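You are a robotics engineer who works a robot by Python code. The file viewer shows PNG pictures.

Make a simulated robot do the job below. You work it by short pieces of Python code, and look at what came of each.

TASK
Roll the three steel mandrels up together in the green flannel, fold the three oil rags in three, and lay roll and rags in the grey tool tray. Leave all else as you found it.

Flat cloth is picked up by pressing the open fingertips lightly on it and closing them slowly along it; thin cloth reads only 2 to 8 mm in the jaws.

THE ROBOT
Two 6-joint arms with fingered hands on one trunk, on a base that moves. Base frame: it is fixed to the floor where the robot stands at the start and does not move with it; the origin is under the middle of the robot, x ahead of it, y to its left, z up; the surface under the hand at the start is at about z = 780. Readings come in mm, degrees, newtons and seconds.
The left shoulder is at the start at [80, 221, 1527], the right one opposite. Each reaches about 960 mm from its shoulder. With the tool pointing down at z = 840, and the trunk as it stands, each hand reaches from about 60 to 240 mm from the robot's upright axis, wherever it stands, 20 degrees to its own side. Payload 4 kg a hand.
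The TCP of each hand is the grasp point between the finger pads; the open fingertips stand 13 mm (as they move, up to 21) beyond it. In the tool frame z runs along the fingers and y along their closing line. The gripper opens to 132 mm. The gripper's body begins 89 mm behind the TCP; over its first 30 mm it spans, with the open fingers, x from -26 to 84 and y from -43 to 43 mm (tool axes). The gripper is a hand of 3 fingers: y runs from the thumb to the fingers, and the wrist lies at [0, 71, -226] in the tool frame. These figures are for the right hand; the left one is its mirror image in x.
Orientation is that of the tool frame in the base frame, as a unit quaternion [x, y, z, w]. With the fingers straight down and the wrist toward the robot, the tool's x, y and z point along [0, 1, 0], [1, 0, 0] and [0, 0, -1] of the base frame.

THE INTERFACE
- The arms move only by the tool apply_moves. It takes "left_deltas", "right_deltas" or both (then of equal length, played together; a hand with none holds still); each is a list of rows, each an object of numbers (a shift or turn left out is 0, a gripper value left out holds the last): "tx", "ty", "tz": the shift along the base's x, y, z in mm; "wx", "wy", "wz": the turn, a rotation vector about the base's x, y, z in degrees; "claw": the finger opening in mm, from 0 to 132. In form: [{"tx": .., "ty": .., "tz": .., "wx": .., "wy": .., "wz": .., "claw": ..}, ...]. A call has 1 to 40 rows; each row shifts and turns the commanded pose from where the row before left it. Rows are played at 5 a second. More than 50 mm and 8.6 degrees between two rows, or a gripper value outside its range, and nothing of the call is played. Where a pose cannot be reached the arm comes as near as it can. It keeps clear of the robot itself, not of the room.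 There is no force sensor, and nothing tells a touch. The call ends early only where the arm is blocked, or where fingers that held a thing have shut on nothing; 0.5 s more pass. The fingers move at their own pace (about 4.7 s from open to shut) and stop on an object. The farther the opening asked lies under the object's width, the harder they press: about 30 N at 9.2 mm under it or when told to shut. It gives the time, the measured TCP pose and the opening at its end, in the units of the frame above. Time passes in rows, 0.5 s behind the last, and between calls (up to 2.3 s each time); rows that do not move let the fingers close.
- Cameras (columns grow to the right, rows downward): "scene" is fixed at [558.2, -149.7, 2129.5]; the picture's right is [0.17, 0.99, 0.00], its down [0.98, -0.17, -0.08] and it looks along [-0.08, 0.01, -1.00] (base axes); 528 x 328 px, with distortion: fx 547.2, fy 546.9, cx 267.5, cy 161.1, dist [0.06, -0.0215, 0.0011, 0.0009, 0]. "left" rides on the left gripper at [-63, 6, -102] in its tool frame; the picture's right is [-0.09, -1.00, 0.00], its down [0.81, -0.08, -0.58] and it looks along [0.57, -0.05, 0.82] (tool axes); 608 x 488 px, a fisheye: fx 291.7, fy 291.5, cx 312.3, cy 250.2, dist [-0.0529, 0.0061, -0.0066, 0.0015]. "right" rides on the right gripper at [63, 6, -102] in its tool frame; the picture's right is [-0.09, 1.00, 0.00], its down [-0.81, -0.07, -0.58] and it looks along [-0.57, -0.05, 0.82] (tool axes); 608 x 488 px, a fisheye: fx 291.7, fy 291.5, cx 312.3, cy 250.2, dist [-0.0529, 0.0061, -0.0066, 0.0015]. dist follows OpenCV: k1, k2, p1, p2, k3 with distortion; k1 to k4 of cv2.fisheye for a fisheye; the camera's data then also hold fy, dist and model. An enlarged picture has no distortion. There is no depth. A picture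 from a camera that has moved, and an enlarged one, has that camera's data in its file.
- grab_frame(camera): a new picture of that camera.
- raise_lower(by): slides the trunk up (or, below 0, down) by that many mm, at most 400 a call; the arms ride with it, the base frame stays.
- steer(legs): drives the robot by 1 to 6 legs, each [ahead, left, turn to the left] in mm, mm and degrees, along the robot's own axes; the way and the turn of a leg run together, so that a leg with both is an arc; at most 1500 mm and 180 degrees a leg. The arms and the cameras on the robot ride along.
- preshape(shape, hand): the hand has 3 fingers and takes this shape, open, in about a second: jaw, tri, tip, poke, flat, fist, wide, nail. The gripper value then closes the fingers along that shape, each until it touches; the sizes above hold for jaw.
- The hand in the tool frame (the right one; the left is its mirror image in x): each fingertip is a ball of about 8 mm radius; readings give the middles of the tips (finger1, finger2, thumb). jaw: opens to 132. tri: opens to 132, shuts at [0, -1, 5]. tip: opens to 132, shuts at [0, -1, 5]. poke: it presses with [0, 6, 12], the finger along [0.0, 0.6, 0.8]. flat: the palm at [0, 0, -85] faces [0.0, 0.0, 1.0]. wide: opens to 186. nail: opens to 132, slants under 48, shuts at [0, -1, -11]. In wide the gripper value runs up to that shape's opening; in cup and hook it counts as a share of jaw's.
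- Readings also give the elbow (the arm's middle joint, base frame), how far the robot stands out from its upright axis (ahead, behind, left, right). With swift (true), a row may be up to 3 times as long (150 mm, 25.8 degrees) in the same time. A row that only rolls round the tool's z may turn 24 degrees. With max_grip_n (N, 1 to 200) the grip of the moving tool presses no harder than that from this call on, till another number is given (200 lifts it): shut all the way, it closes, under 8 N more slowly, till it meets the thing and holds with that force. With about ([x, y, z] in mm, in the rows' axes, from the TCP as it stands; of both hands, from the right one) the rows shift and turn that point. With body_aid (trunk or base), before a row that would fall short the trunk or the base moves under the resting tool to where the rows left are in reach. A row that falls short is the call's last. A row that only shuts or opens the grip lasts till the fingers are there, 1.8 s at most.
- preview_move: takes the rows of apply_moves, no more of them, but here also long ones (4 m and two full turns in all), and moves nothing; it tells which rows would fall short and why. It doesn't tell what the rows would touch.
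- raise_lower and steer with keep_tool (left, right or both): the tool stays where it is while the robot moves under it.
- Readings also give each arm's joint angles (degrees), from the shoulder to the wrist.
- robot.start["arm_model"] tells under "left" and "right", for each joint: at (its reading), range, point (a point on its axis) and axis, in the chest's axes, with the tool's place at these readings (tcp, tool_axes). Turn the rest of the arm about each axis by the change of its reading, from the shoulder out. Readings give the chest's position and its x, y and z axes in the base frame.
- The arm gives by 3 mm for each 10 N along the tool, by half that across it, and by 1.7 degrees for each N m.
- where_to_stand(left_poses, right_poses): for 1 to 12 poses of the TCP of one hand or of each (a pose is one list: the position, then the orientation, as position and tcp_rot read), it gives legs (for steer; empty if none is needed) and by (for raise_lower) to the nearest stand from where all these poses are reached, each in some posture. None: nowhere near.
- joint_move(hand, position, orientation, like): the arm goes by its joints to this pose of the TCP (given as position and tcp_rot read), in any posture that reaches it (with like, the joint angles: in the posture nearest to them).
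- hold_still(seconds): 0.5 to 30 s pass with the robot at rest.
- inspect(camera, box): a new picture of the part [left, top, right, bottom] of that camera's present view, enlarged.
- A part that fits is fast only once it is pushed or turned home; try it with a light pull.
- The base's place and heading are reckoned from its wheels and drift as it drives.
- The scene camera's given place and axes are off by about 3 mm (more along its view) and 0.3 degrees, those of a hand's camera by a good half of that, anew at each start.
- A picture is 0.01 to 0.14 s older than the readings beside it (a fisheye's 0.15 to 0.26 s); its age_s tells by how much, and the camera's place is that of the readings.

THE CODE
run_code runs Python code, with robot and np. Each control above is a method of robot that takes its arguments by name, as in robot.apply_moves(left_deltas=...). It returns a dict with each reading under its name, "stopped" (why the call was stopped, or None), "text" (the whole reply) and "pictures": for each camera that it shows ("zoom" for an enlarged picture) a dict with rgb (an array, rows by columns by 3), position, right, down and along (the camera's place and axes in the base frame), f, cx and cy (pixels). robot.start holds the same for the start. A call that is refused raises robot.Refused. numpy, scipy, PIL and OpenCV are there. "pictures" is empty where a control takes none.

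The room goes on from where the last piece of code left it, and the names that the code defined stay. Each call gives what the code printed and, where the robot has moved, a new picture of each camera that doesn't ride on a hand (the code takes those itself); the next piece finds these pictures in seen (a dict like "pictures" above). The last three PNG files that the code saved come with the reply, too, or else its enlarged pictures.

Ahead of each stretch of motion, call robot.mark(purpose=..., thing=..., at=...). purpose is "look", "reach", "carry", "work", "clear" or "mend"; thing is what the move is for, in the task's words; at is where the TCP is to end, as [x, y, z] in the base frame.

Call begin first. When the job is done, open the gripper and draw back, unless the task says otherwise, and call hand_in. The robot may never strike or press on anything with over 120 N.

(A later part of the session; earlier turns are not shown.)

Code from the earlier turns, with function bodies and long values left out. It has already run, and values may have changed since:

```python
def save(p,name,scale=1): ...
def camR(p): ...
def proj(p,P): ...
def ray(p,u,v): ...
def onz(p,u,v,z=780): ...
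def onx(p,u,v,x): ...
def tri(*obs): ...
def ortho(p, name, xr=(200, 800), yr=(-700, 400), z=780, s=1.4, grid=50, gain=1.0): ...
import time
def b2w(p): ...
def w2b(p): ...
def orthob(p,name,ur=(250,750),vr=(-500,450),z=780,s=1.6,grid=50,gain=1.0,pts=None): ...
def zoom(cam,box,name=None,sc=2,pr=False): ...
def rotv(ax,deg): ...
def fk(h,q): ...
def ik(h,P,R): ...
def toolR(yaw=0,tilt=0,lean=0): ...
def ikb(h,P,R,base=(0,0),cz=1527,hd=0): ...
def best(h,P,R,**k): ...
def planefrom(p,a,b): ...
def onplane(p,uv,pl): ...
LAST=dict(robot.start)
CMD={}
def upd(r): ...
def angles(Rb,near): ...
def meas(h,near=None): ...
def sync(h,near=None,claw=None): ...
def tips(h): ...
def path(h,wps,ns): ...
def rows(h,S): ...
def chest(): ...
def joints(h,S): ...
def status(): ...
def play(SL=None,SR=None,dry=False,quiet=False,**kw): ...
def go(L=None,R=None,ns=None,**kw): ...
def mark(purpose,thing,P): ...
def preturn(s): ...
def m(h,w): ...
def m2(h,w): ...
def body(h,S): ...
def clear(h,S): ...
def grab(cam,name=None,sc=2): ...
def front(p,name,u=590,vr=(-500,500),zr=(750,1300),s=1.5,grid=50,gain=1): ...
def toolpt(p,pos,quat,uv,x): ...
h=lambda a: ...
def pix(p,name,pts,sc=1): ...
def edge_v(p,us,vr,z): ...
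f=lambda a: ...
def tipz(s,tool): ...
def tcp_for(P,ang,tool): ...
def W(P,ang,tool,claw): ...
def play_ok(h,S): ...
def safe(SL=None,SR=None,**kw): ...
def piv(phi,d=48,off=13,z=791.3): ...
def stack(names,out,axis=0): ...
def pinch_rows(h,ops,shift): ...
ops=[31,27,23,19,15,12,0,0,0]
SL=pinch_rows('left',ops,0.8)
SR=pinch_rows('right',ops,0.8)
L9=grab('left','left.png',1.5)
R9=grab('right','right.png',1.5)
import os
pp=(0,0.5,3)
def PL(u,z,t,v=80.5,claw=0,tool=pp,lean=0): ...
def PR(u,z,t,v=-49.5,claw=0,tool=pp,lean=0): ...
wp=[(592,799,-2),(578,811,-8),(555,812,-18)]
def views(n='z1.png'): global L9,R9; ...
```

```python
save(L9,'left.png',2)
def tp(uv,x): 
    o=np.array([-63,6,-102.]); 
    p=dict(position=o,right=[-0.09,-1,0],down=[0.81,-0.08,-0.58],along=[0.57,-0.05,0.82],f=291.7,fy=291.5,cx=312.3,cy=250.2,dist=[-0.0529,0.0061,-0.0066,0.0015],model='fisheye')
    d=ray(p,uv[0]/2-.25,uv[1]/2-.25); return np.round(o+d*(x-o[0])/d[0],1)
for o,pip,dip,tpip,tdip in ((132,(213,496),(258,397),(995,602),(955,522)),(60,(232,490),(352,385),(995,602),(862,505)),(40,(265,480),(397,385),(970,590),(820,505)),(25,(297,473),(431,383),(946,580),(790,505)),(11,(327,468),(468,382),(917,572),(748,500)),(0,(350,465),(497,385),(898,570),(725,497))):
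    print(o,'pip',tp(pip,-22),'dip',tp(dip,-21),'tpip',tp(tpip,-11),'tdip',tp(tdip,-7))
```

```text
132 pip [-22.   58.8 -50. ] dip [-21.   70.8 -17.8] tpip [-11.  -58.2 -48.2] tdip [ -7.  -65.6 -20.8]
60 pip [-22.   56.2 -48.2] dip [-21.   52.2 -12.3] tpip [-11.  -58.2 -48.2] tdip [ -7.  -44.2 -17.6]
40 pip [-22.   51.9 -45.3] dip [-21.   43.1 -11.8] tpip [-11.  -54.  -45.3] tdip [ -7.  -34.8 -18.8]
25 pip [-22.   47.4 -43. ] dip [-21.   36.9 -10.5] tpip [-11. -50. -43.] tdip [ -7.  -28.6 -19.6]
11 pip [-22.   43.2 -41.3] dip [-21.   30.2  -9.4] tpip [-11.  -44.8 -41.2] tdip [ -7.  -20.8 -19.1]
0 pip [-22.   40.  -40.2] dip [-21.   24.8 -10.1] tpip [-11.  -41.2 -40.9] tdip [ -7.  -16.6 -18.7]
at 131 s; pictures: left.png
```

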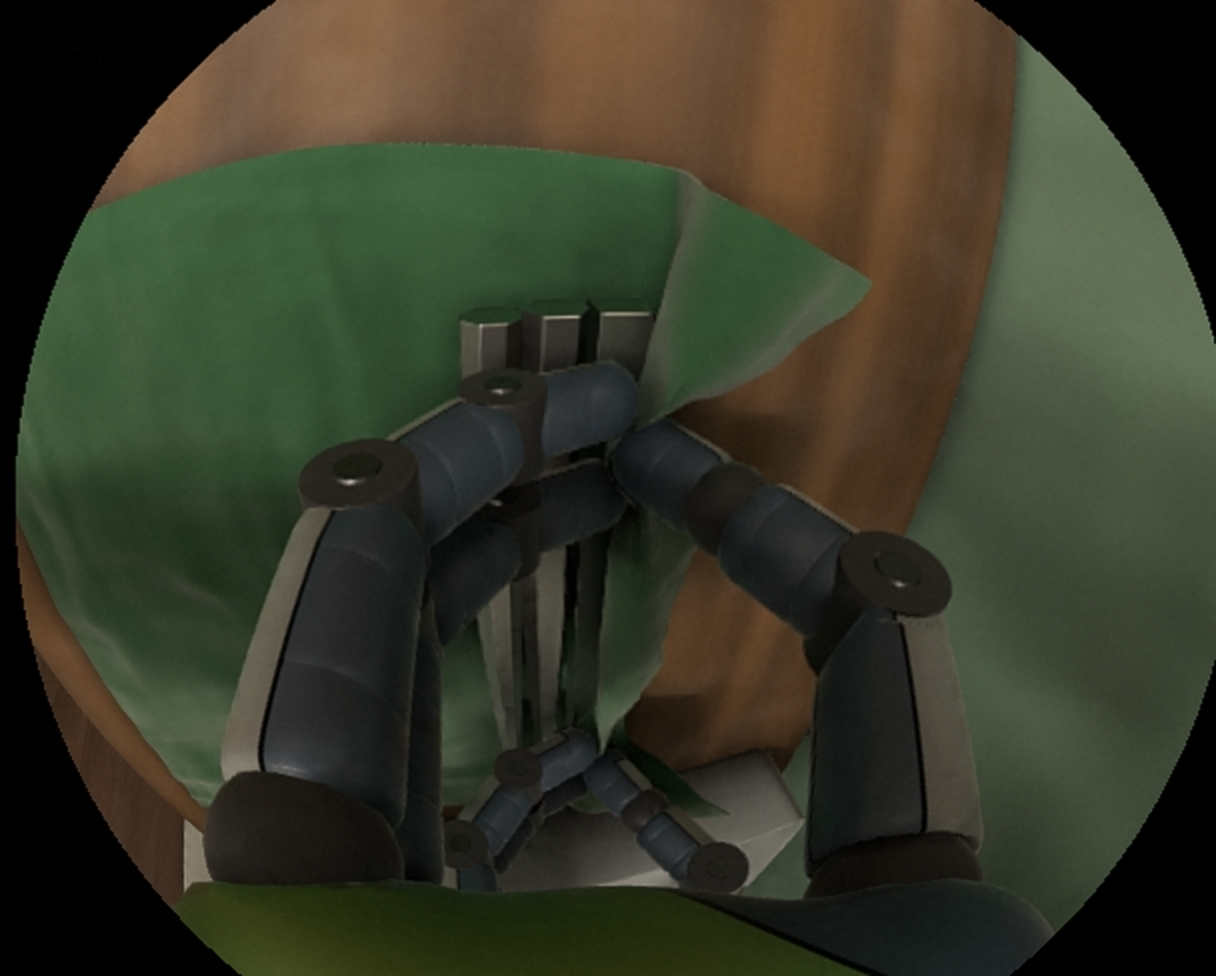

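```python
src=r'''
import numpy as np
from PIL import Image, ImageDraw
from scipy.interpolate import PchipInterpolator
# units mm, N, s (mass in N s^2/mm). x = u (toward wall +), y = height over bench
def poly(n,af,rc):
    R=(af/2-rc)/np.cos(np.pi/n); a=-np.pi/2+np.pi/n+2*np.pi*np.arange(n)/n
    return np.stack([R*np.cos(a),R*np.sin(a)],1)
RC=1.2
BARS=[(poly(4,12.6,RC),1.75),(poly(6,13.5,RC),1.75),(poly(8,13.2,RC),1.6)]
OO=[-10,0,11,25,40,60,132]
def hand_pts(h):
    # h: [B,4] pinch-centre u, height, tilt, opening -> [B,6,2] finger tip,dip,pip ; thumb tip,dip,pip
    o=h[:,3]; I=lambda v:np.interp(o,OO,v)
    y=np.stack([o/2+8,I([21,26,30.5,37,43,52,71]),I([37,40,43,47.4,52,56,59]),-(o/2+8),-I([15,20,25,32,38,47,66]),-I([38,41,45,50,54,58,58])],1)
    z=np.stack([0*o,I([-14,-14.5,-14.5,-15.5,-16.8,-17.3,-23]),I([-45,-45,-46,-48,-50,-53,-55]),0*o-1,0*o-22,I([-45,-45,-46,-48,-50,-53,-55])],1)
    t=np.radians(h[:,2])[:,None]
    ux=-(y*np.cos(t)+z*np.sin(t)); uz=y*np.sin(t)-z*np.cos(t)
    return np.stack([h[:,0:1]+ux,h[:,1:2]+uz],2)
class Sim:
    def __init__(s,params,cloth,bars,N=31,L=283.):
        s.B=B=len(params); s.N=N; s.h=L/(N-1); s.params=params
        s.x=np.array([cloth if np.ndim(cloth)==2 else cloth[b] for b in range(B)],float); s.v=np.zeros_like(s.x)
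        s.bp=np.array([bars if np.ndim(bars)==2 else bars[b] for b in range(B)],float); s.bv=np.zeros_like(s.bp)
        s.w=0.147/L; s.kb=np.array([s.w*p['l']**3/s.h for p in params])[:,None]
        s.m=2e-6; s.bm=np.array([b[1] for b in BARS])/9810; s.bI=s.bm*(6.6**2)*0.6
        s.loc=np.concatenate([b[0] for b in BARS]); s.own=np.concatenate([[i]*len(b[0]) for i,b in enumerate(BARS)])
        nb=len(s.loc); s.NP=N+nb+6+2
        kind=np.array([0]*N+[1]*nb+[2]*6+[3]*2); body=np.concatenate([np.full(N,-1),s.own,[3,3,3,4,4,4],[5,5]])
        rad=np.concatenate([np.full(N,.75),np.full(nb,RC),[8,9,10,8.3,9.5,10],[3,3]])
        seg=[(i,i+1) for i in range(N-1)]; o=N
        for b in BARS:
            n=len(b[0]); seg+=[(o+i,o+(i+1)%n) for i in range(n)]; o+=n
        seg+=[(o,o+1),(o+1,o+2),(o+3,o+4),(o+4,o+5),(o+6,o+7)]
        pr=[]
        for i in range(s.NP-2):
            for (a,b) in seg:
                if kind[i]==0 and kind[a]==0:
                    if a-1<=i<=b+1: continue
                elif body[i]==body[a]: continue
                if kind[i]==2 and kind[a]==2: continue
                pr.append((i,a,b))
        pr=np.array(pr); off=(np.arange(B)*s.NP)[:,None]
        s.pi,s.pa,s.pb=[(pr[:,k][None]+off).ravel() for k in range(3)]
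        s.rad=np.tile(rad,B); s.kind=np.tile(kind,B)
        mu=[]
        for p in params:
            M=np.zeros((4,4)); M[0,0]=p['cc']; M[0,1]=p['bc']; M[0,2]=p['fc']; M[0,3]=p['ct']; M[1,1]=p['bb']; M[1,2]=.3; M[1,3]=.3; M[2,3]=.3
            M=np.maximum(M,M.T); mu.append(M[kind[pr[:,0]],kind[pr[:,1]]])
        s.mu=np.concatenate(mu); s.ft=np.zeros(len(s.mu)); s.t=0; s.d=np.zeros((B,2,2)); s.dv=np.zeros((B,2,2)); s.frames=[]; s.hp=None; s.F=np.zeros((B,2,2))
        s.fing=np.zeros(s.NP,int)-1; s.fing[o:o+3]=0; s.fing[o+3:o+6]=1; s.o=o
    def pts(s,hp):
        a=s.bp[:,s.own,2]; c,sn=np.cos(a),np.sin(a); r=np.stack([c*s.loc[:,0]-sn*s.loc[:,1],sn*s.loc[:,0]+c*s.loc[:,1]],2)
        P=np.concatenate([s.x,s.bp[:,s.own,:2]+r,hp+s.d[:,[0,0,0,1,1,1]],np.broadcast_to(np.array([[0,-3.],[1000,-3]]),(s.B,2,2))],1)
        return P,r
    def run(s,wps,snap=True,dt=1.5e-4):
        # wps: list of (dur, pose[4] or [B,4]); first call needs s.hcur
        K=np.array([np.broadcast_to(s.hcur,(s.B,4))]+[np.broadcast_to(np.array(w[1],float),(s.B,4)) for w in wps]); T=np.concatenate([[0],np.cumsum([w[0] for w in wps])])
        f=PchipInterpolator(np.concatenate([[-.1],T,[T[-1]+.1]]),np.concatenate([K[:1],K,K[-1:]])); s.hcur=K[-1].copy()
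        N=s.N; B=s.B; o=s.o; sub=20; nxt=1; tt=0; k=12.; kt=8.; own1=np.eye(3)[s.own]
        while tt<T[-1]:
            h0=hand_pts(f(tt)); h1=hand_pts(f(tt+sub*dt)); hv=(h1-h0)/(sub*dt)
            e0=h0[:,[1,1,2,4,4,5]]-h0[:,[0,0,1,3,3,4]]; e1=h1[:,[1,1,2,4,4,5]]-h1[:,[0,0,1,3,3,4]]
            hw=(e0[...,0]*e1[...,1]-e0[...,1]*e1[...,0])/(e0**2).sum(2)/(sub*dt)
            P,_=s.pts(h0); P=P.reshape(-1,2); X=P[:,0]; Y=P[:,1]
            ex=X[s.pb]-X[s.pa]; ey=Y[s.pb]-Y[s.pa]; dx=X[s.pi]-X[s.pa]; dy=Y[s.pi]-Y[s.pa]
            t=np.clip((dx*ex+dy*ey)/(ex*ex+ey*ey),0,1); act=np.hypot(dx-t*ex,dy-t*ey)<s.rad[s.pi]+s.rad[s.pa]+2.
            s.ft[~act]=0; A=np.where(act)[0]; pi,pa,pb=s.pi[A],s.pa[A],s.pb[A]; mu=s.mu[A]; ft=s.ft[A]; ri=s.rad[pi]; ra=s.rad[pa]; idx=np.concatenate([pi,pa,pb]); n_=B*s.NP
            for j in range(sub):
                P,r=s.pts(h0+hv*(j*dt)); w=s.bv[:,s.own,2]
                Vv=np.concatenate([s.v,s.bv[:,s.own,:2]+np.stack([-w*r[...,1],w*r[...,0]],2),hv+s.dv[:,[0,0,0,1,1,1]],np.zeros((B,2,2))],1).reshape(-1,2)
                Om=np.concatenate([np.zeros((B,N)),w,hw,np.zeros((B,2))],1).ravel()
                P=P.reshape(-1,2); Pa=P[pa]; e=P[pb]-Pa; d=P[pi]-Pa
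                t=np.clip((d[:,0]*e[:,0]+d[:,1]*e[:,1])/(e[:,0]**2+e[:,1]**2),0,1); d=d-t[:,None]*e; D=np.hypot(d[:,0],d[:,1])+1e-9; nx=d[:,0]/D; ny=d[:,1]/D
                pen=ri+ra-D; dv=Vv[pi]-Vv[pa]*(1-t[:,None])-Vv[pb]*t[:,None]
                vn=dv[:,0]*nx+dv[:,1]*ny; vt=-dv[:,0]*ny+dv[:,1]*nx-Om[pi]*ri-Om[pa]*ra
                fn=np.where(pen>0,np.maximum(k*pen*(1+pen)-1.5e-3*vn,0),0); lim=mu*fn
                ft=np.clip(ft-kt*vt*dt,-lim,lim); fd=np.clip(ft-6e-4*vt,-lim,lim)
                fx=fn*nx-fd*ny; fy=fn*ny+fd*nx
                Fx=np.bincount(idx,np.concatenate([fx,-fx*(1-t),-fx*t]),n_).reshape(B,-1); Fy=np.bincount(idx,np.concatenate([fy,-fy*(1-t),-fy*t]),n_).reshape(B,-1)
                Tq=np.bincount(idx[:2*len(pi)],np.concatenate([-fd*ri,-fd*ra]),n_).reshape(B,-1)
                F=np.stack([Fx[:,:N],Fy[:,:N]],2)
                e=np.diff(s.x,axis=1); l=np.hypot(e[...,0],e[...,1]); u=e/l[...,None]; de=np.diff(s.v,axis=1)
                Ft=u*(15*(l-s.h)+1e-3*(de*u).sum(2))[...,None]
                th=np.arctan2(u[:,:-1,0]*u[:,1:,1]-u[:,:-1,1]*u[:,1:,0],(u[:,:-1]*u[:,1:]).sum(2)); M=s.kb*th*(1+(th/2.6)**8)
                dM=np.zeros((B,N-1)); dM[:,1:]+=M; dM[:,:-1]-=M
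                Ft=Ft+np.stack([-u[...,1],u[...,0]],2)*(dM/l)[...,None]
                F[:,:-1]+=Ft; F[:,1:]-=Ft; F[...,1]-=s.w*s.h
                s.v=(s.v+F/s.m*dt)*(1-12*dt); s.x=s.x+s.v*dt
                bx=Fx[:,N:o]; by=Fy[:,N:o]; tq=(r[...,0]*by-r[...,1]*bx+Tq[:,N:o])@own1
                s.bv[...,0]+=(bx@own1)/s.bm*dt; s.bv[...,1]+=((by@own1)/s.bm-9810)*dt; s.bv[...,2]+=tq/s.bI*dt; s.bv*=1-8*dt; s.bp+=s.bv*dt
                Fh=np.stack([Fx[:,o:o+6].reshape(B,2,3).sum(2),Fy[:,o:o+6].reshape(B,2,3).sum(2)],2); s.F=Fh
                s.dv+=(Fh-s.d*np.array([3.5,2.5])-s.dv*0.03)/1e-4*dt; s.d+=s.dv*dt
            s.ft[A]=ft; tt+=sub*dt
            if nxt<len(T) and tt>=T[nxt]:
                if snap: s.frames.append((s.pts(h1)[0].copy(),s.F.copy()))
                nxt+=1
    def wind(s):
        c=s.bp[:,:,:2].mean(1); d=s.x-c[:,None]; a=np.unwrap(np.arctan2(d[...,1],d[...,0]),axis=1); return np.round((a[:,-1]-a[:,0])/2/np.pi,2)
    def draw(s,name,fr=None,sc=2.0,Wd=110,H=55):
        fr=s.frames if fr is None else fr; w=int(Wd*sc); h=int(H*sc)
        I=Image.new('RGB',(w*len(fr),h*s.B),'white')
        for j,(P,F) in enumerate(fr):
            for b in range(s.B):
                J=Image.new('RGB',(w,h),'white'); d=ImageDraw.Draw(J); c=P[b,s.N:s.o,0].mean()-8
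                T=lambda p:((p[0]-c+Wd/2)*sc,h-3-p[1]*sc)
                for k_ in (0,3):
                    q=[T(p) for p in P[b,s.o+k_:s.o+k_+3]]; d.line(q,fill=(190,200,230),width=int(16*sc))
                    for x,y in q: d.ellipse([x-8*sc,y-8*sc,x+8*sc,y+8*sc],fill=(190,200,230))
                o=s.N
                for bb in BARS:
                    n=len(bb[0]); q=P[b,o:o+n]; m=q.mean(0); d.polygon([T(m+(p-m)*1.22) for p in q],fill=(130,130,130)); o+=n
                d.line([T(p) for p in P[b,:s.N]],fill=(0,140,0),width=2); x,y=T(P[b,s.N-1]); d.ellipse([x-2,y-2,x+2,y+2],fill='red')
                d.rectangle([0,0,w-1,h-1],outline='black'); d.text((3,2),'%d %.0f|%.0f'%(c+8,*np.hypot(F[b,:,0],F[b,:,1])),fill='black')
                if j==0: d.text((3,12),' '.join('%s%g'%kv for kv in s.params[b].items() if kv[0] in('l','cc','bc')),fill='blue')
                I.paste(J,(j*w,b*h))
        I.save(name)
def resample(pts,N=31,L=283.):
    # pts run from the free (far) edge back toward the tail; returns nodes tail..edge
    pts=np.array(pts,float); out=[pts[0]]; dense=np.concatenate([np.linspace(a,b,400) for a,b in zip(pts[:-1],pts[1:])]); h=L/(N-1)
    for p in dense:
        if np.linalg.norm(p-out[-1])>=h and len(out)<N: out.append(p)
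    return np.array(out[::-1])
'''
open('sim2d.py','w').write(src)
import sys, importlib; sys.path.insert(0,'.'); import sim2d; importlib.reload(sim2d); from sim2d import *
PAR=[dict(l=l,cc=cc,bc=bc,fc=1.2,ct=.6,bb=bb) for l in (12,20) for cc,bc,bb in ((.5,.2,.2),(.9,.3,.2),(.7,.7,.4))]
bars0=np.array([[559,7.9,0],[544.6,8.35,0],[529.9,8.2,0]])
def flapstate(E):
    return resample([(519-E-8,2.4),(519-8,3),(522.5,16.4),(567.8,16.2),(567.8,.78),(100,.78)] if E>0 else [(521-E,16.4),(567.8,16.2),(567.8,.78),(100,.78)])
t0=time.time()
s=Sim(PAR,flapstate(-2),bars0); s.hcur=np.array([600,60,-25,0.])
s.run([(.3,[560,40,-25,0]),(.3,[553,25,-25,0]),(.5,[533,25,-25,0]),(.5,[513,25,-25,0]),(.3,[513,40,-25,0])])
s.draw('z1.png'); print(time.time()-t0)
```

```text
3.598184823989868
at 131 s; pictures: z1.png
```

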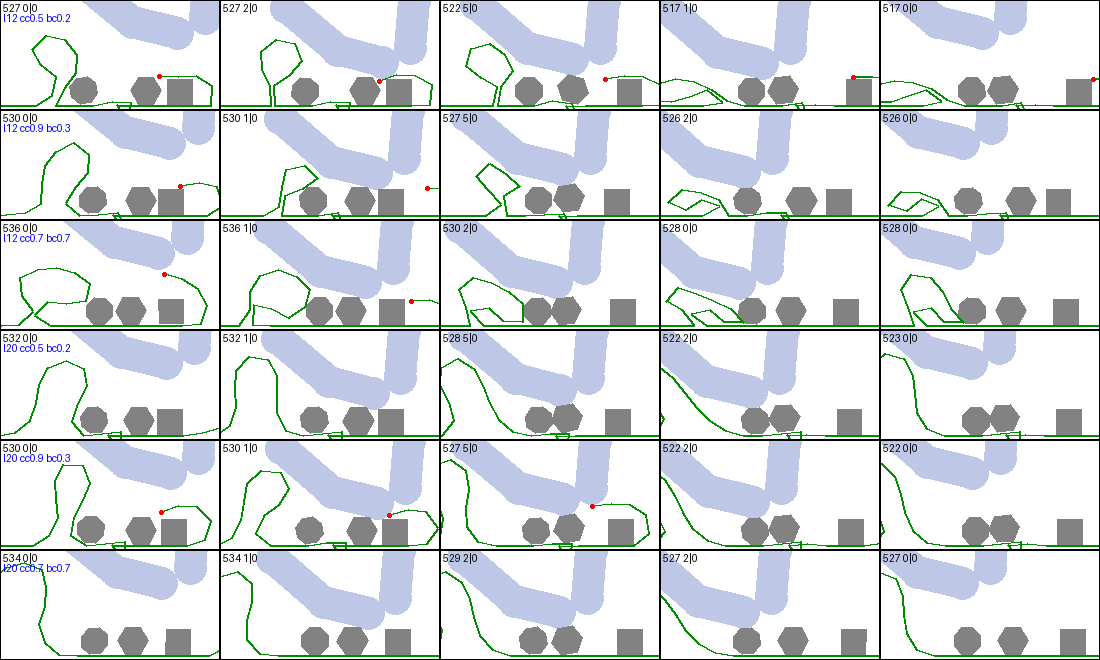

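```python
import copy
N=31
flat=np.stack([np.linspace(641-283,641,N),np.full(N,.76)],1)
bars0=np.array([[559.5,7.85,0],[545.1,8.3,0],[530.4,8.15,0]])
t0=time.time()
s=Sim(PAR,flat,bars0); s.hcur=np.array([611,20,0,35.])
s.run([(.3,[611,8.3,0,35]),(.8,[595,8.6,0,-3]),(.3,[592,18.7,-2,-3]),(.3,[578,31,-8,-3]),(.4,[555,32,-18,-3])])
S_lift=copy.deepcopy(s)
s.run([(.5,[530,32,-28,-3]),(.5,[505,28,-35,-3]),(.5,[485,18,-35,-3])])
s.draw('z1.png',sc=1.8); print(time.time()-t0)
```

```text
6.774623155593872
at 131 s; pictures: z1.png
```

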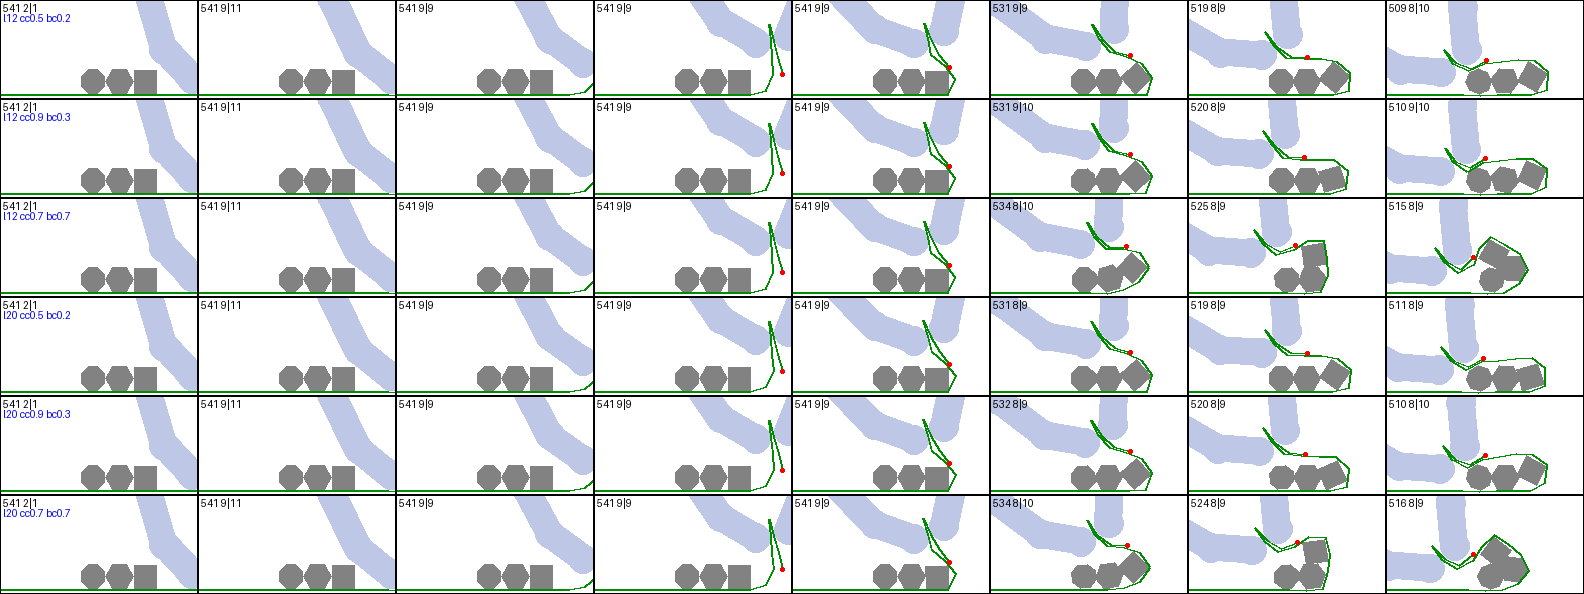

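```python
S_pull=copy.deepcopy(s)
def ext(s):
    P,_=s.pts(hand_pts(s.hcur)); q=P[:,s.N:s.o]; return q[...,0].min(1)-1.2,q[...,0].max(1)+1.2,q[...,1].max(1)+1.2
def pose(u,z,t,o):
    return np.stack(np.broadcast_arrays(np.array(u,float),np.array(z,float),np.array(t,float),np.array(o,float)),-1)
def fpose(u,z,t,o,which=0):
    # hand pose that puts the finger (0) or thumb (3) tip centre at u,z
    h=pose(u,z,t,o); h2=np.atleast_2d(h).copy(); q=hand_pts(h2)[:,which]; h2[:,:2]+=h2[:,:2]-q; return h2
s=copy.deepcopy(S_pull); s.frames=[]
s.run([(.4,[484,22,-35,16]),(.5,[455,24,-35,30]),(.5,[440,45,-30,30]),(.4,[440,45,-30,30])])
S_rel=copy.deepcopy(s)
def stroke(s,t=-25,o=20,press=2.5):
    lo,hi,top=ext(s)
    s.run([(.3,fpose(hi-3,top+20,t,o))],snap=False)
    s.run([(.25,fpose(hi-4,top+9.5-press,t,o)),(.5,fpose(hi-4-35,top+9.5-press,t,o)),(.5,fpose(hi-4-70,15+9.5-press,t,o))])
    s.run([(.2,fpose(hi-4-70,45,t,o))],snap=False)
stroke(s); s.draw('z1.png',sc=1.9); s.frames=[]; stroke(s); stroke(s); s.draw('z2.png',sc=2.2); print(s.wind())
```

```text
[1.13 1.13 1.01 0.99 1.   1.  ]
at 131 s; pictures: z1.png, z2.png
```

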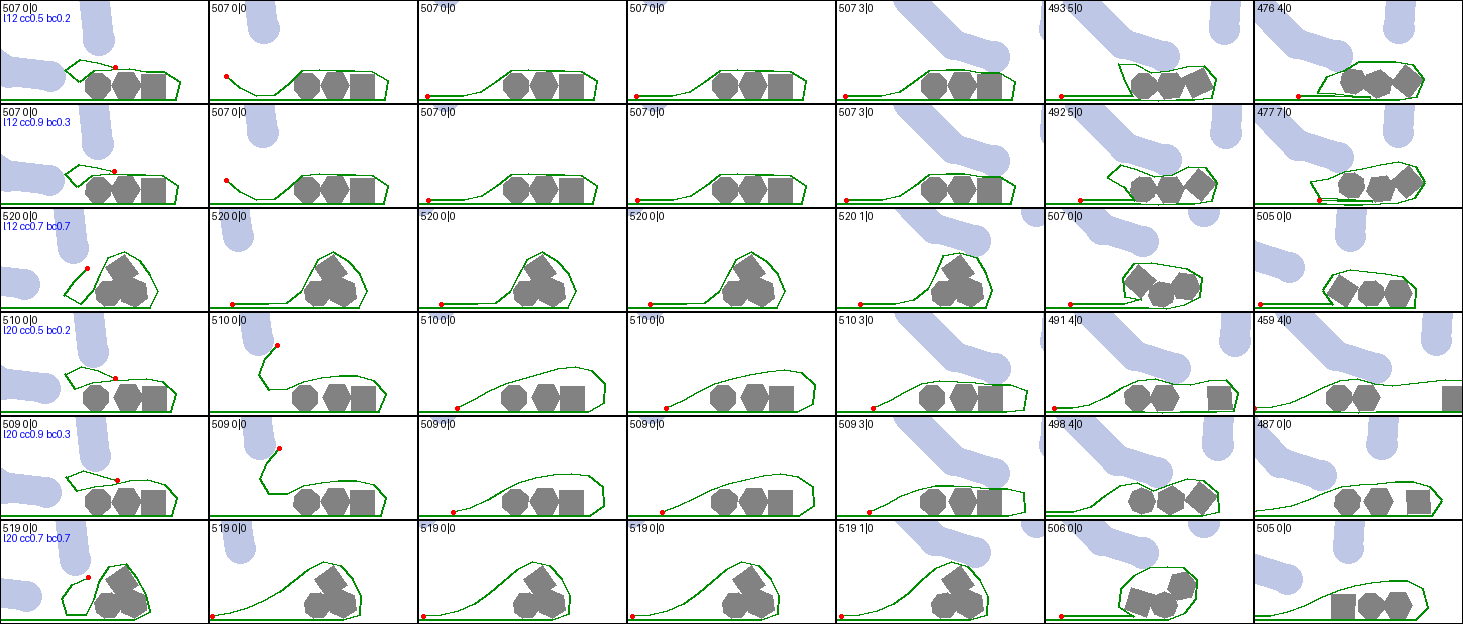

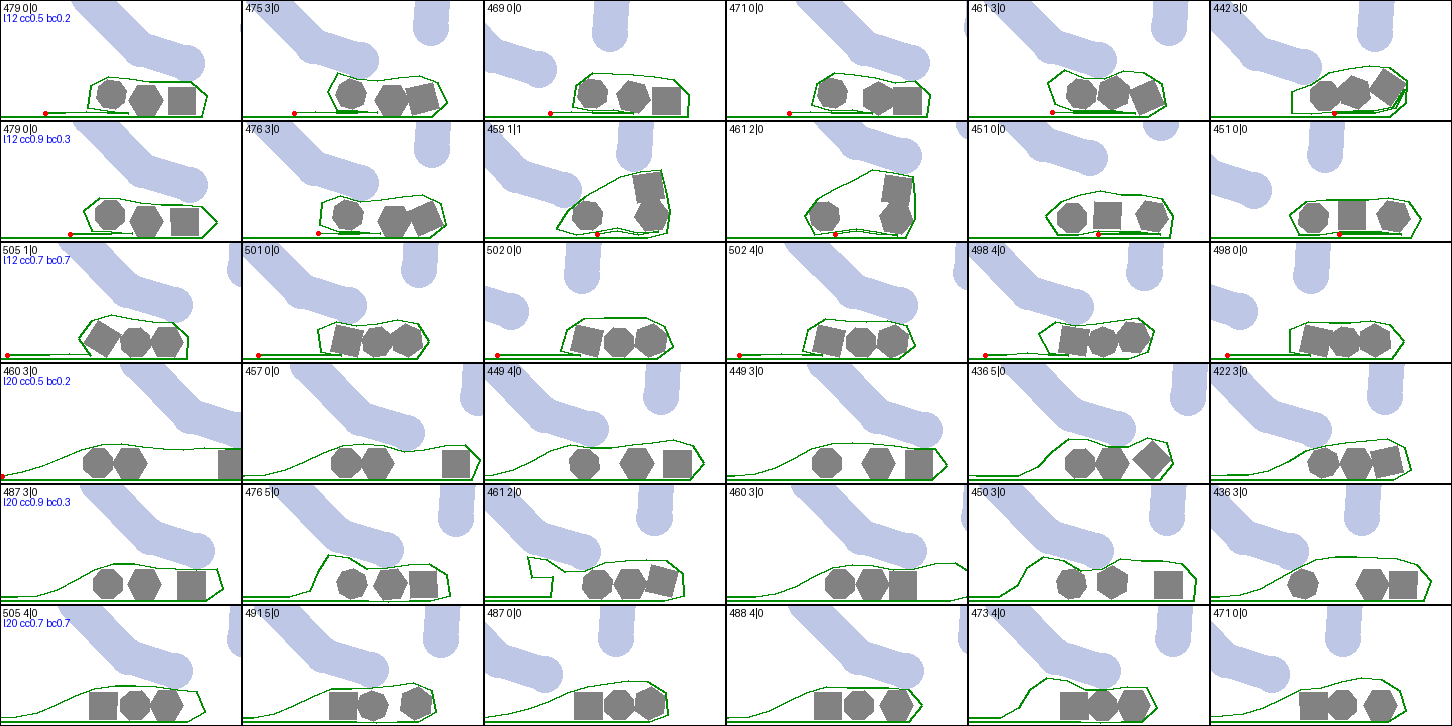

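```python
def pull_release(uend,z=27):
    s=copy.deepcopy(S_lift); s.frames=[]
    s.run([(.5,[(555+uend)/2,32,-25,-3]),(.5,[uend,z,-30,-3])],snap=False)
    s.run([(.3,[uend-1,z+3,-30,16]),(.5,[uend-28,z+2,-30,30]),(.4,[uend-40,50,-25,30]),(.4,[uend-40,50,-25,30])])
    return s
SA=pull_release(512); SA.draw('z1.png',sc=2)
s=copy.deepcopy(SA); s.frames=[]
lo,hi,top=ext(s); c=(lo+hi)/2; wd=hi-lo
s.run([(.4,pose(c,45,0,wd+14))],snap=False)
s.run([(.4,pose(c,11.3,0,wd+14)),(.5,pose(c,11.3,0,wd-3)),(.5,pose(c,11.3,0,28)),(.5,pose(c,30,-10,28)),(.5,pose(c-10,32,-45,28)),(.5,pose(c-30,22,-45,28)),(.4,pose(c-45,22,-45,40)),(.4,pose(c-75,30,-45,40))])
s.draw('z2.png',sc=1.8)
```

```text
at 131 s; pictures: z1.png, z2.png
```

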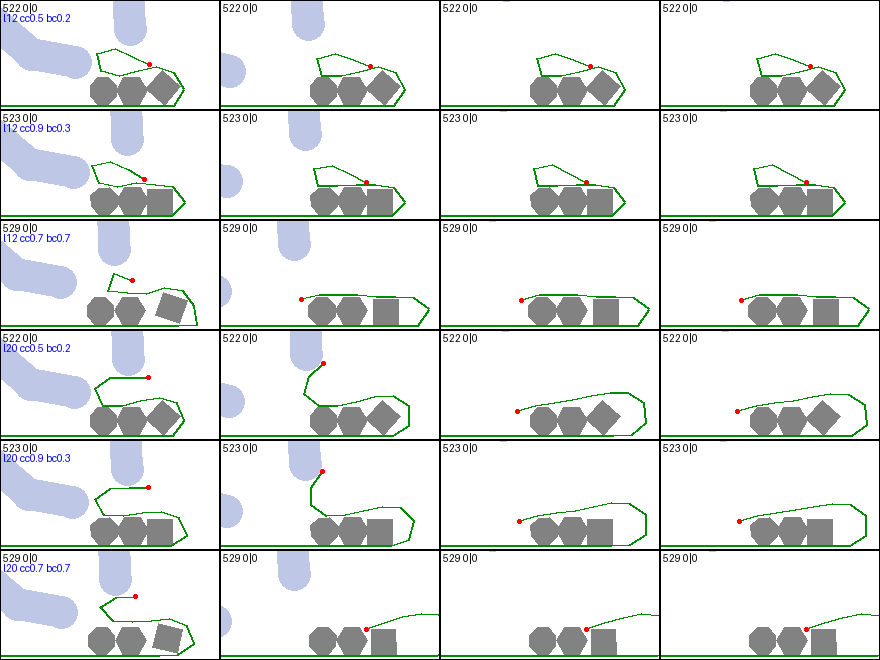

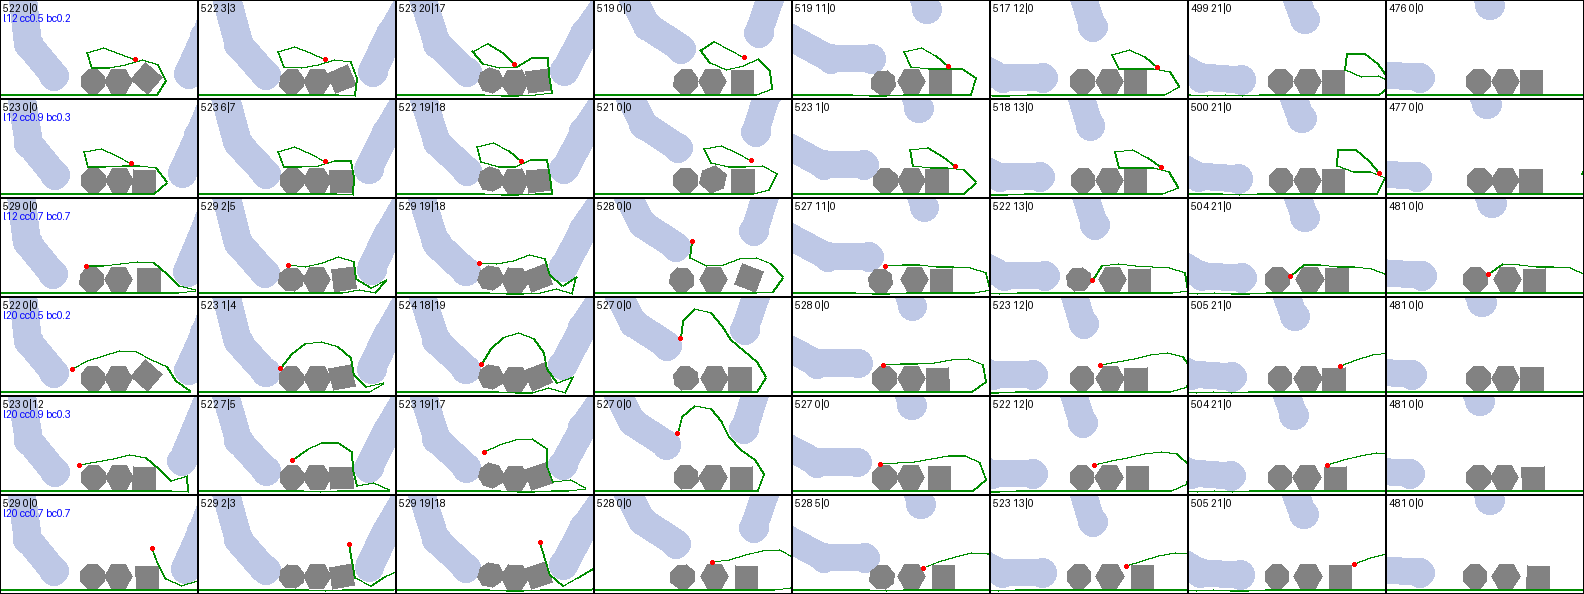

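```python
s=copy.deepcopy(S_rel); s.frames=[]
lo,hi,top=ext(s); print(lo,hi,top)
a=lo+2; b=hi-5; o=b-a-16; c=(a+b)/2
zt=np.where(top>20,top-6,top)
s.run([(.4,pose(c,50,0,o))],snap=False)
s.run([(.4,pose(c,zt+8.2,0,o)),(.6,pose(b-7,zt+8.2,0,-3)),(.4,pose(b-10,42,-10,-3)),(.5,pose(b-35,38,-20,-3)),(.5,pose(b-65,32,-30,-3)),(.5,pose(b-90,24,-35,-3)),(.3,pose(b-92,26,-35,16)),(.4,pose(b-110,50,-35,30))])
s.draw('z1.png',sc=1.8,H=60); print(s.wind())
S_t=copy.deepcopy(s)
```

```text
[489.36188103 489.91993803 508.06149909 491.20891176 491.05088057
 506.8213396 ] [531.53286103 532.02813128 535.2703305  534.86406151 533.45125659
 534.09317664] [14.86695734 14.86718242 28.53453339 14.8609022  14.85360932 28.67585236]
[1.01 1.03 1.02 0.95 1.01 1.02]
at 131 s; pictures: z1.png
```

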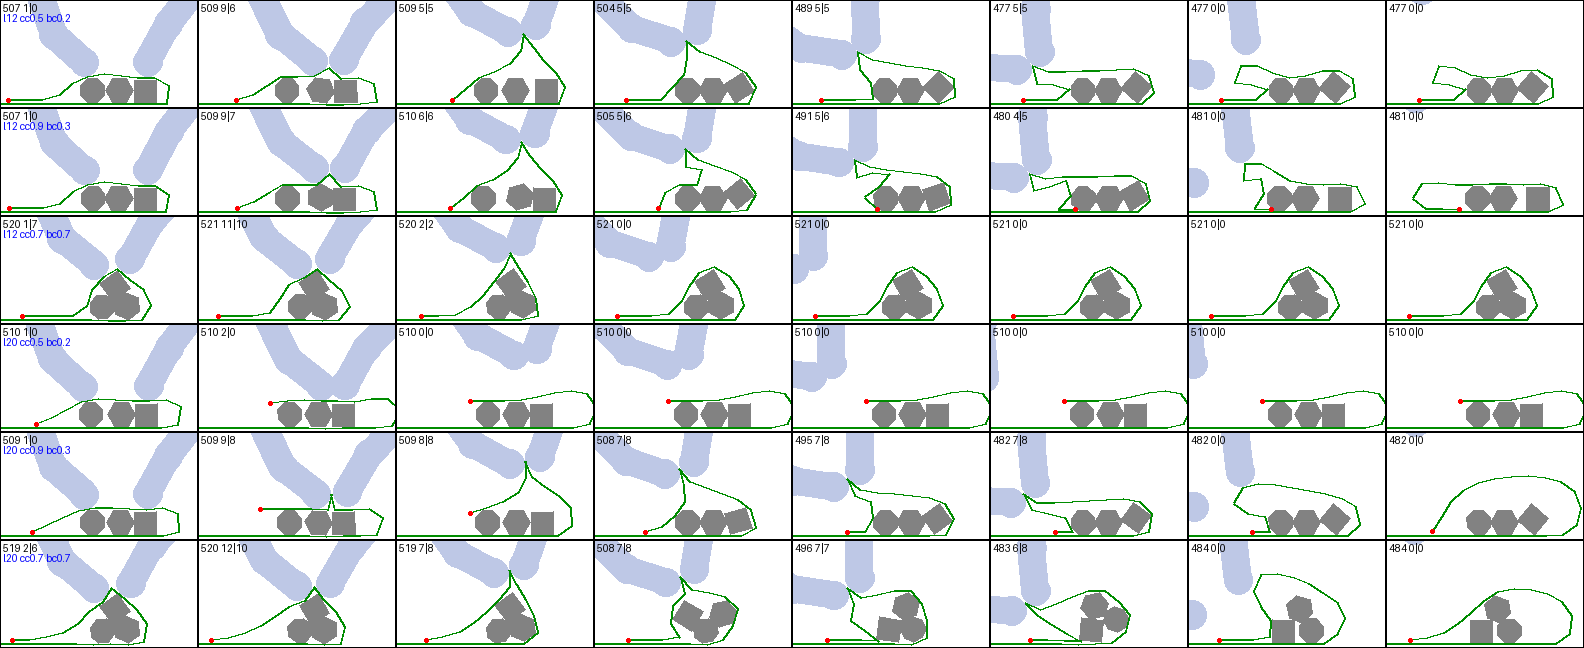

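```python
src=src.replace("np.array([3.5,2.5])","np.array([5.,5.])"); open('sim2d.py','w').write(src); importlib.reload(sim2d); from sim2d import *
for o_ in (S_lift,S_pull,S_rel): o_.__class__=Sim
def scoop(s,t=15,o=50,press=2,run=62,snap=True):
    lo,hi,top=ext(s); top=np.minimum(top,top*0+18); th_=s.x[...,1].max(1)
    zt=top+1.5+8.3-press
    s.run([(.2,fpose(hi+18,45,t,o,3))],snap=False)
    s.run([(.25,fpose(hi+17,11,t,o,3))],snap=False)
    s.run([(.25,fpose(hi+5,11.5,t,o,3)),(.3,fpose(hi-14,zt-3,t,o,3)),(.4,fpose(hi-14-run/2,zt,t,o,3)),(.4,fpose(hi-14-run,zt,t,o,3))],snap=snap)
    s.run([(.2,fpose(hi-14-run,48,t,o,3))],snap=False)
s=copy.deepcopy(S_rel); s.frames=[]
scoop(s); scoop(s); s.draw('z1.png',sc=1.8); s.frames=[]; scoop(s); scoop(s); s.draw('z2.png',sc=1.8); print(s.wind())
```

```text
Traceback (most recent call last):
  File "code62", line 2, in <module>
    src=src.replace("np.array([3.5,2.5])","np.array([5.,5.])"); open('sim2d.py','w').write(src); importlib.reload(sim2d); from sim2d import *
                                                                                                 ~~~~~~~~~~~~~~~~^^^^^^^
ImportError: module sim2d not in sys.modules
at 131 s; pictures: none, as the robot has not moved
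```

```python
import inspect as _ins
status()
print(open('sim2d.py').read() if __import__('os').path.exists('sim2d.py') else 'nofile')
views()
```

```text
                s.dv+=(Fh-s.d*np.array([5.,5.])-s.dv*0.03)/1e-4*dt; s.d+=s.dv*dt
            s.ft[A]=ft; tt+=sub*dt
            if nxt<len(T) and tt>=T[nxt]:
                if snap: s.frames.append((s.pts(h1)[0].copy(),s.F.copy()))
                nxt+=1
at 131 s; pictures: z1.png, z2.png
```

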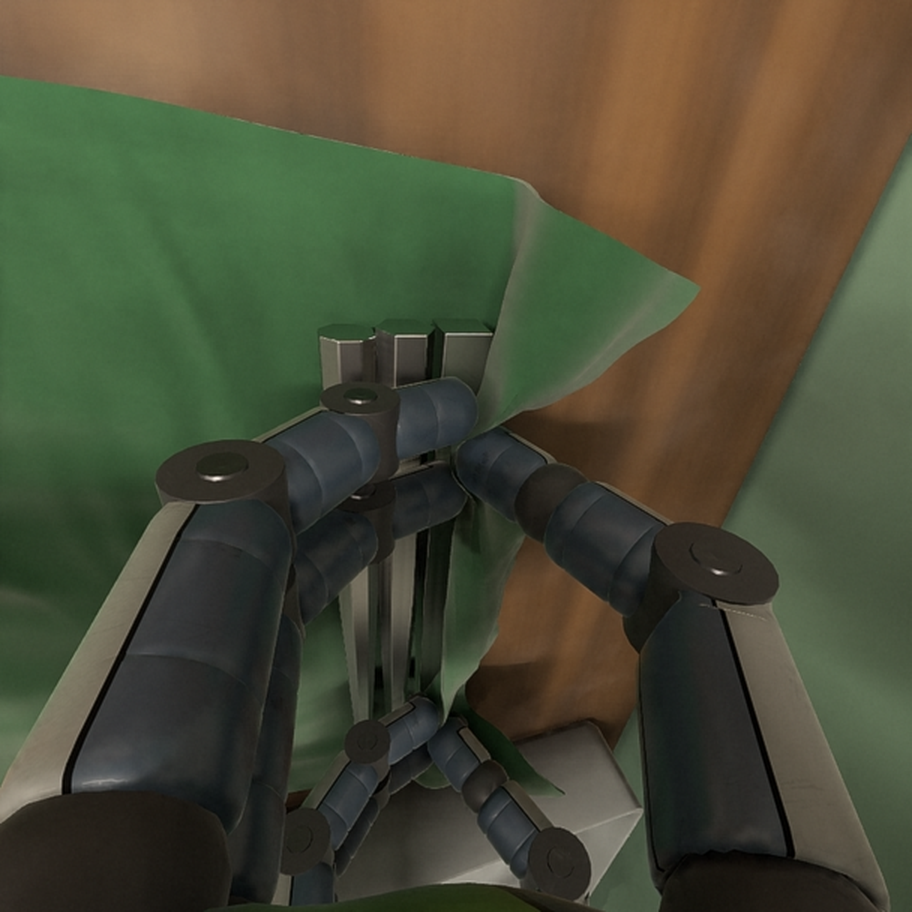

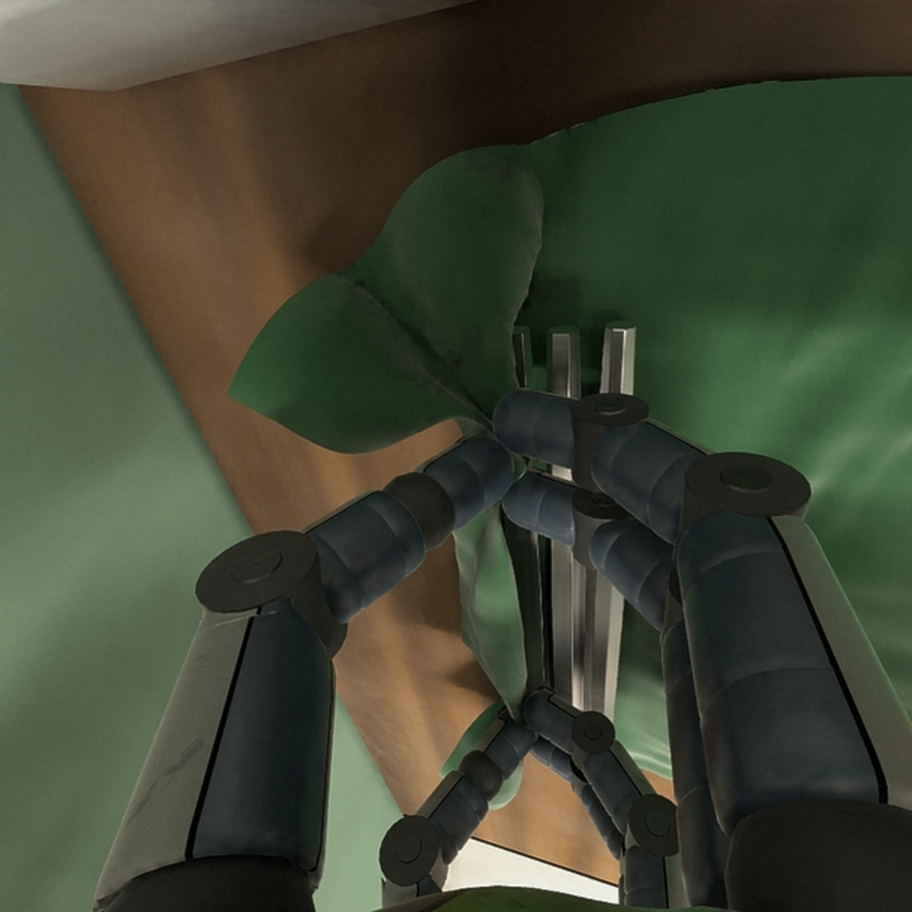

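```python
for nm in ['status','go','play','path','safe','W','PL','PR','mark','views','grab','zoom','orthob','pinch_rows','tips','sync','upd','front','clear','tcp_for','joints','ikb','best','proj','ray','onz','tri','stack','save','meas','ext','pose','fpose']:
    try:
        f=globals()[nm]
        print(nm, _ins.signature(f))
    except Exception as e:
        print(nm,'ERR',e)
status()
p=grab('scene','s.png',2)
print(type(p))
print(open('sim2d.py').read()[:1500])
```

```text
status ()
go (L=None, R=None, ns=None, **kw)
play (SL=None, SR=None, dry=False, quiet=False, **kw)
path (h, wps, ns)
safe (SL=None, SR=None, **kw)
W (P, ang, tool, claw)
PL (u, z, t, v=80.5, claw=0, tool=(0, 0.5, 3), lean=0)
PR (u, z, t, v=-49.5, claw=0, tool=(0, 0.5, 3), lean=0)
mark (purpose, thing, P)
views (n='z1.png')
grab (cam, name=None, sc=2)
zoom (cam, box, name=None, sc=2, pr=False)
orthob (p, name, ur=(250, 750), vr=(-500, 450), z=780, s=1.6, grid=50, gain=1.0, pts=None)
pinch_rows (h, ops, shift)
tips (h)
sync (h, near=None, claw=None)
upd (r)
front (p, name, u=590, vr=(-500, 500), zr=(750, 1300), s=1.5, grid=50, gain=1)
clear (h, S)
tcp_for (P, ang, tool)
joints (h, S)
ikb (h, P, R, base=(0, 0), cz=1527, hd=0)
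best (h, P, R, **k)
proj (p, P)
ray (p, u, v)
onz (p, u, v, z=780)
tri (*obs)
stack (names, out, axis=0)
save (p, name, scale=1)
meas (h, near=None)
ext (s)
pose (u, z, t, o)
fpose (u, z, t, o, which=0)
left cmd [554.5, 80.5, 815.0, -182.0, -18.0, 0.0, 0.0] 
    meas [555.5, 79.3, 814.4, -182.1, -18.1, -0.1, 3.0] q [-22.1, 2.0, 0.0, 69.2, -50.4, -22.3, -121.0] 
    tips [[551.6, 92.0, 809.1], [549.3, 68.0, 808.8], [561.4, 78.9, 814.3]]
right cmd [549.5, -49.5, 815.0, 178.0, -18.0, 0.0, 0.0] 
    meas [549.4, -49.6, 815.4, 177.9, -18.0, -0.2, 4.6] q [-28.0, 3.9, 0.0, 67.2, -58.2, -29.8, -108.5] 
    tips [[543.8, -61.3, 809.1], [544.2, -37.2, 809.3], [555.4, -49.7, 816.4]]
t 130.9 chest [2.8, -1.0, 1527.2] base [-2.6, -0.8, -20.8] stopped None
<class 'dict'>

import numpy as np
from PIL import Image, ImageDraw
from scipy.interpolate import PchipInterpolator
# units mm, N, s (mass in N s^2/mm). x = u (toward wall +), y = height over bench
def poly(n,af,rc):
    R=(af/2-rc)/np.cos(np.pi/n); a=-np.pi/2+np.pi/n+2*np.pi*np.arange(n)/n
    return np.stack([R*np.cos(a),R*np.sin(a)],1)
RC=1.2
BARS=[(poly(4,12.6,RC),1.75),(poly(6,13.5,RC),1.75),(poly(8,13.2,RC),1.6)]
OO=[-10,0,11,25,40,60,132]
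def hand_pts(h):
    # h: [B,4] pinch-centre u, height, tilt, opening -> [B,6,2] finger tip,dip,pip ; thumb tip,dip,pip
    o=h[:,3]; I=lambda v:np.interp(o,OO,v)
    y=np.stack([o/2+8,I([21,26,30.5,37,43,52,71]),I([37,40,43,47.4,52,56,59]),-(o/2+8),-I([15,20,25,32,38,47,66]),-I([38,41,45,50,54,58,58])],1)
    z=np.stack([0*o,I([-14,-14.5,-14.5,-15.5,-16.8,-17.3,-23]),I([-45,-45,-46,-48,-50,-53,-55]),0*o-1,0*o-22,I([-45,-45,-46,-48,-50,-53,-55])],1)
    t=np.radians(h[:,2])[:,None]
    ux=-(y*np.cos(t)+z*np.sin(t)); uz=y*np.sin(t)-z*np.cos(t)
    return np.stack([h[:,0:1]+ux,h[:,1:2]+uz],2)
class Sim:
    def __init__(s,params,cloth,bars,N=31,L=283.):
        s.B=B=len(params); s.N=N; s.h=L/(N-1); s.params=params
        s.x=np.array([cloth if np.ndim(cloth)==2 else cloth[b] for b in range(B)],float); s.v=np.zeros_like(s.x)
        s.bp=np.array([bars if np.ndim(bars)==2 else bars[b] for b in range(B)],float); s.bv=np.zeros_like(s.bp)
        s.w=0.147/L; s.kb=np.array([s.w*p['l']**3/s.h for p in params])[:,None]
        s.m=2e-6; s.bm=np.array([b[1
at 131 s; pictures: s.png
```

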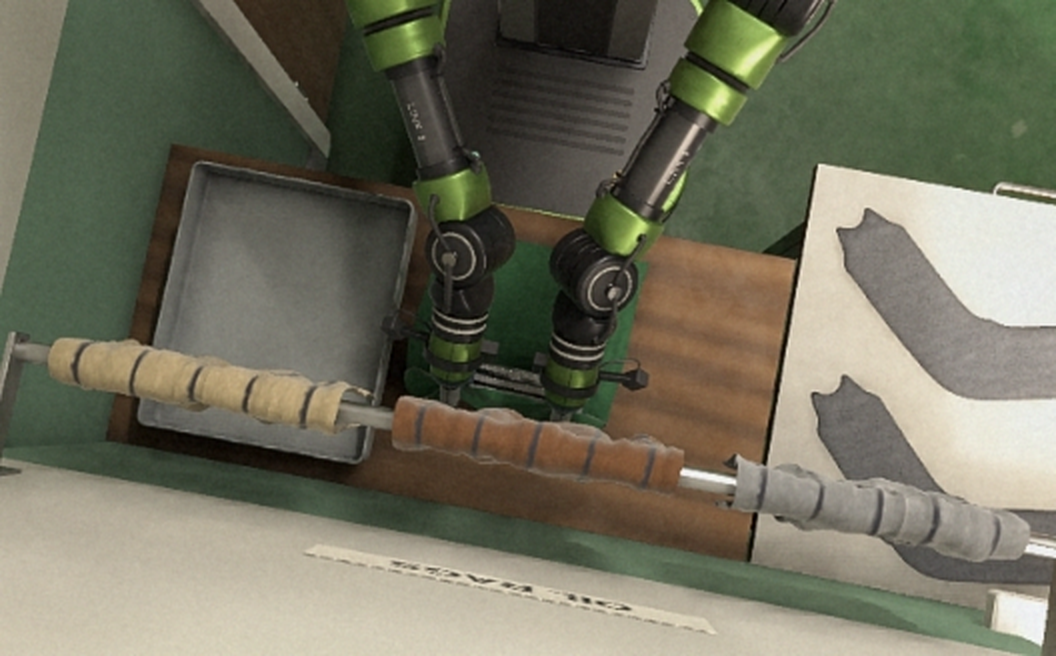

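```python
L=[PL(530,813,-28),PL(505,810,-35)]
R=[PR(530,813,-28),PR(505,810,-35)]
SL=path('left',L,[5,6]); SR=path('right',R,[5,6])
print(safe(SL,SR)); print(clear('left',SL),clear('right',SR))
print(np.round(SL[-1],1),np.round(SR[-1],1))
mark('work','green flannel: draw the far hem over the mandrels',SL[-1][:3])
r=play(SL,SR,max_grip_n=16)
views()
```

```text
left cmd [503.7, 80.5, 812.7, -182.0, -35.0, 0.0, 0.0] 
    meas [504.3, 80.0, 812.8, -182.1, -35.0, 0.0, 3.0] q [-29.6, -7.9, 0.0, 70.1, -110.9, -28.6, -58.8] 
    tips [[502.2, 92.6, 806.4], [500.0, 68.7, 805.8], [510.0, 79.6, 814.5]]
right cmd [498.7, -49.5, 812.7, 178.0, -35.0, 0.0, 0.0] 
    meas [498.8, -49.6, 812.8, 178.1, -34.8, 0.2, 4.6] q [-37.7, -4.8, 0.0, 67.3, -100.1, -38.8, -64.9] 
    tips [[495.2, -61.4, 805.3], [495.5, -37.3, 805.2], [505.0, -49.4, 814.2]]
t 133.7 chest [2.1, -0.6, 1527.2] base [-2.6, -0.8, -20.8] stopped None
{'stopped': None, 'text': "time_s: 133.7\nleft_position: [500.6, -100.8, 812.8]\nleft_tcp_rot: [-0.53, 0.793, -0.25, 0.167]\nleft_opening: 3.0\nleft_shape: jaw\nleft_fingertips: [[-12.5, 5.8, 3.7], [11.5, 7.2, 3.5], [0.2, -5.6, 1.9]]\nleft_joint angles: [-29.6, -7.9, 0.0, 70.1, -110.9, -28.6, -58.8]\nleft_elbow: [143.0, 190.0, 1151.0]\nright_position: [450.2, -220.3, 812.8]\nright_tcp_rot: [-0.531, 0.793, -0.249, 0.165]\nright_opening: 4.6\nright_shape: jaw\nright_fingertips: [[11.9, 6.9, 4.4], [-12.2, 7.3, 4.1], [-0.4, -5.9, 2.4]]\nright_joint angles: [-37.7, -4.8, 0.0, 67.3, -100.1, -38.8, -64.9]\nright_elbow: [4.0, -233.0, 1150.0]\nleft joints allow a turn about the tool's z of: [20.0, -40.0]\nright joints allow a turn about the tool's z of: [40.0, -40.0]\ntrunk travel left (down, up): [-780.0, 60.0]\nrobot x, y, heading: [-2.6, -0.8, -20.8]\nstands out: [530.0, 290.0, 320.0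, 320.0]\nchest position: [2.1, -0.6, 1527.2]\nchest axes: [[0.9369, -0.3497, -0.0014], [0.3497, 0.9369, -0.0001], [0.0013, -0.0004, 1.0]]", 'time_s': 133.7, 'left_position': [500.6, -100.8, 812.8], 'left_tcp_rot': [-0.53, 0.793, -0.25, 0.167], 'left_opening': 3.0, 'left_shape': 'jaw', 'left_fingertips': [[-12.5, 5.8, 3.7], [11.5, 7.2, 3.5], [0.2, -5.6, 1.9]], 'left_joint angles': [-29.6, -7.9, 0.0, 70.1, -110.9, -28.6, -58.8], 'left_elbow': [143.0, 190.0, 1151.0], 'right_position': [450.2, -220.3, 812.8], 'right_tcp_rot': [-0.531, 0.793, -0.249, 0.165], 'right_opening': 4.6, 'right_shape': 'jaw', 'right_fingertips': [[11.9, 6.9, 4.4], [-12.2, 7.3, 4.1], [-0.4, -5.9, 2.4]], 'right_joint angles': [-37.7, -4.8, 0.0, 67.3, -100.1, -38.8, -64.9], 'right_elbow': [4.0, -233.0, 1150.0], "left joints allow a turn about the tool's z of": [20.0, -40.0], "right joints allow a turn about the tool's z of": [40.0, -40.0], 'trunk travel left (down, up)': [-780.0, 60.0], 'robot x, y, heading': [-2.6, -0.8, -20.8], 'stands out': [530.0, 290.0, 320.0, 320.0], 'chest position': [2.1, -0.6, 1527.2], 'chest axes': [[0.9369, -0.3497, -0.0014], [0.3497, 0.9369, -0.0001], [0.0013, -0.0004, 1.0]], 'pictures': {}}
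left elbow min [  69.  203. 1150.] max [ 125.  227. 1154.] | wrist min [317.  86. 957.] max [ 413.   88. 1006.]
right elbow min [  86. -216. 1151.] max [ 135. -191. 1156.] | wrist min [312. -45. 957.] max [ 408.  -44. 1006.]
None None
[ 503.7   80.5  812.7 -182.   -35.     0.     0. ] [498.7 -49.5 812.7 178.  -35.    0.    0. ]
Traceback (most recent call last):
  File "code65", line 7, in <module>
    r=play(SL,SR,max_grip_n=16)
  File "code9", line 55, in play
    r=robot.apply_moves(**args,**kw); upd(r)
Refused: row 1 steps farther than a row can; nothing moved
at 134 s; pictures: scene
```

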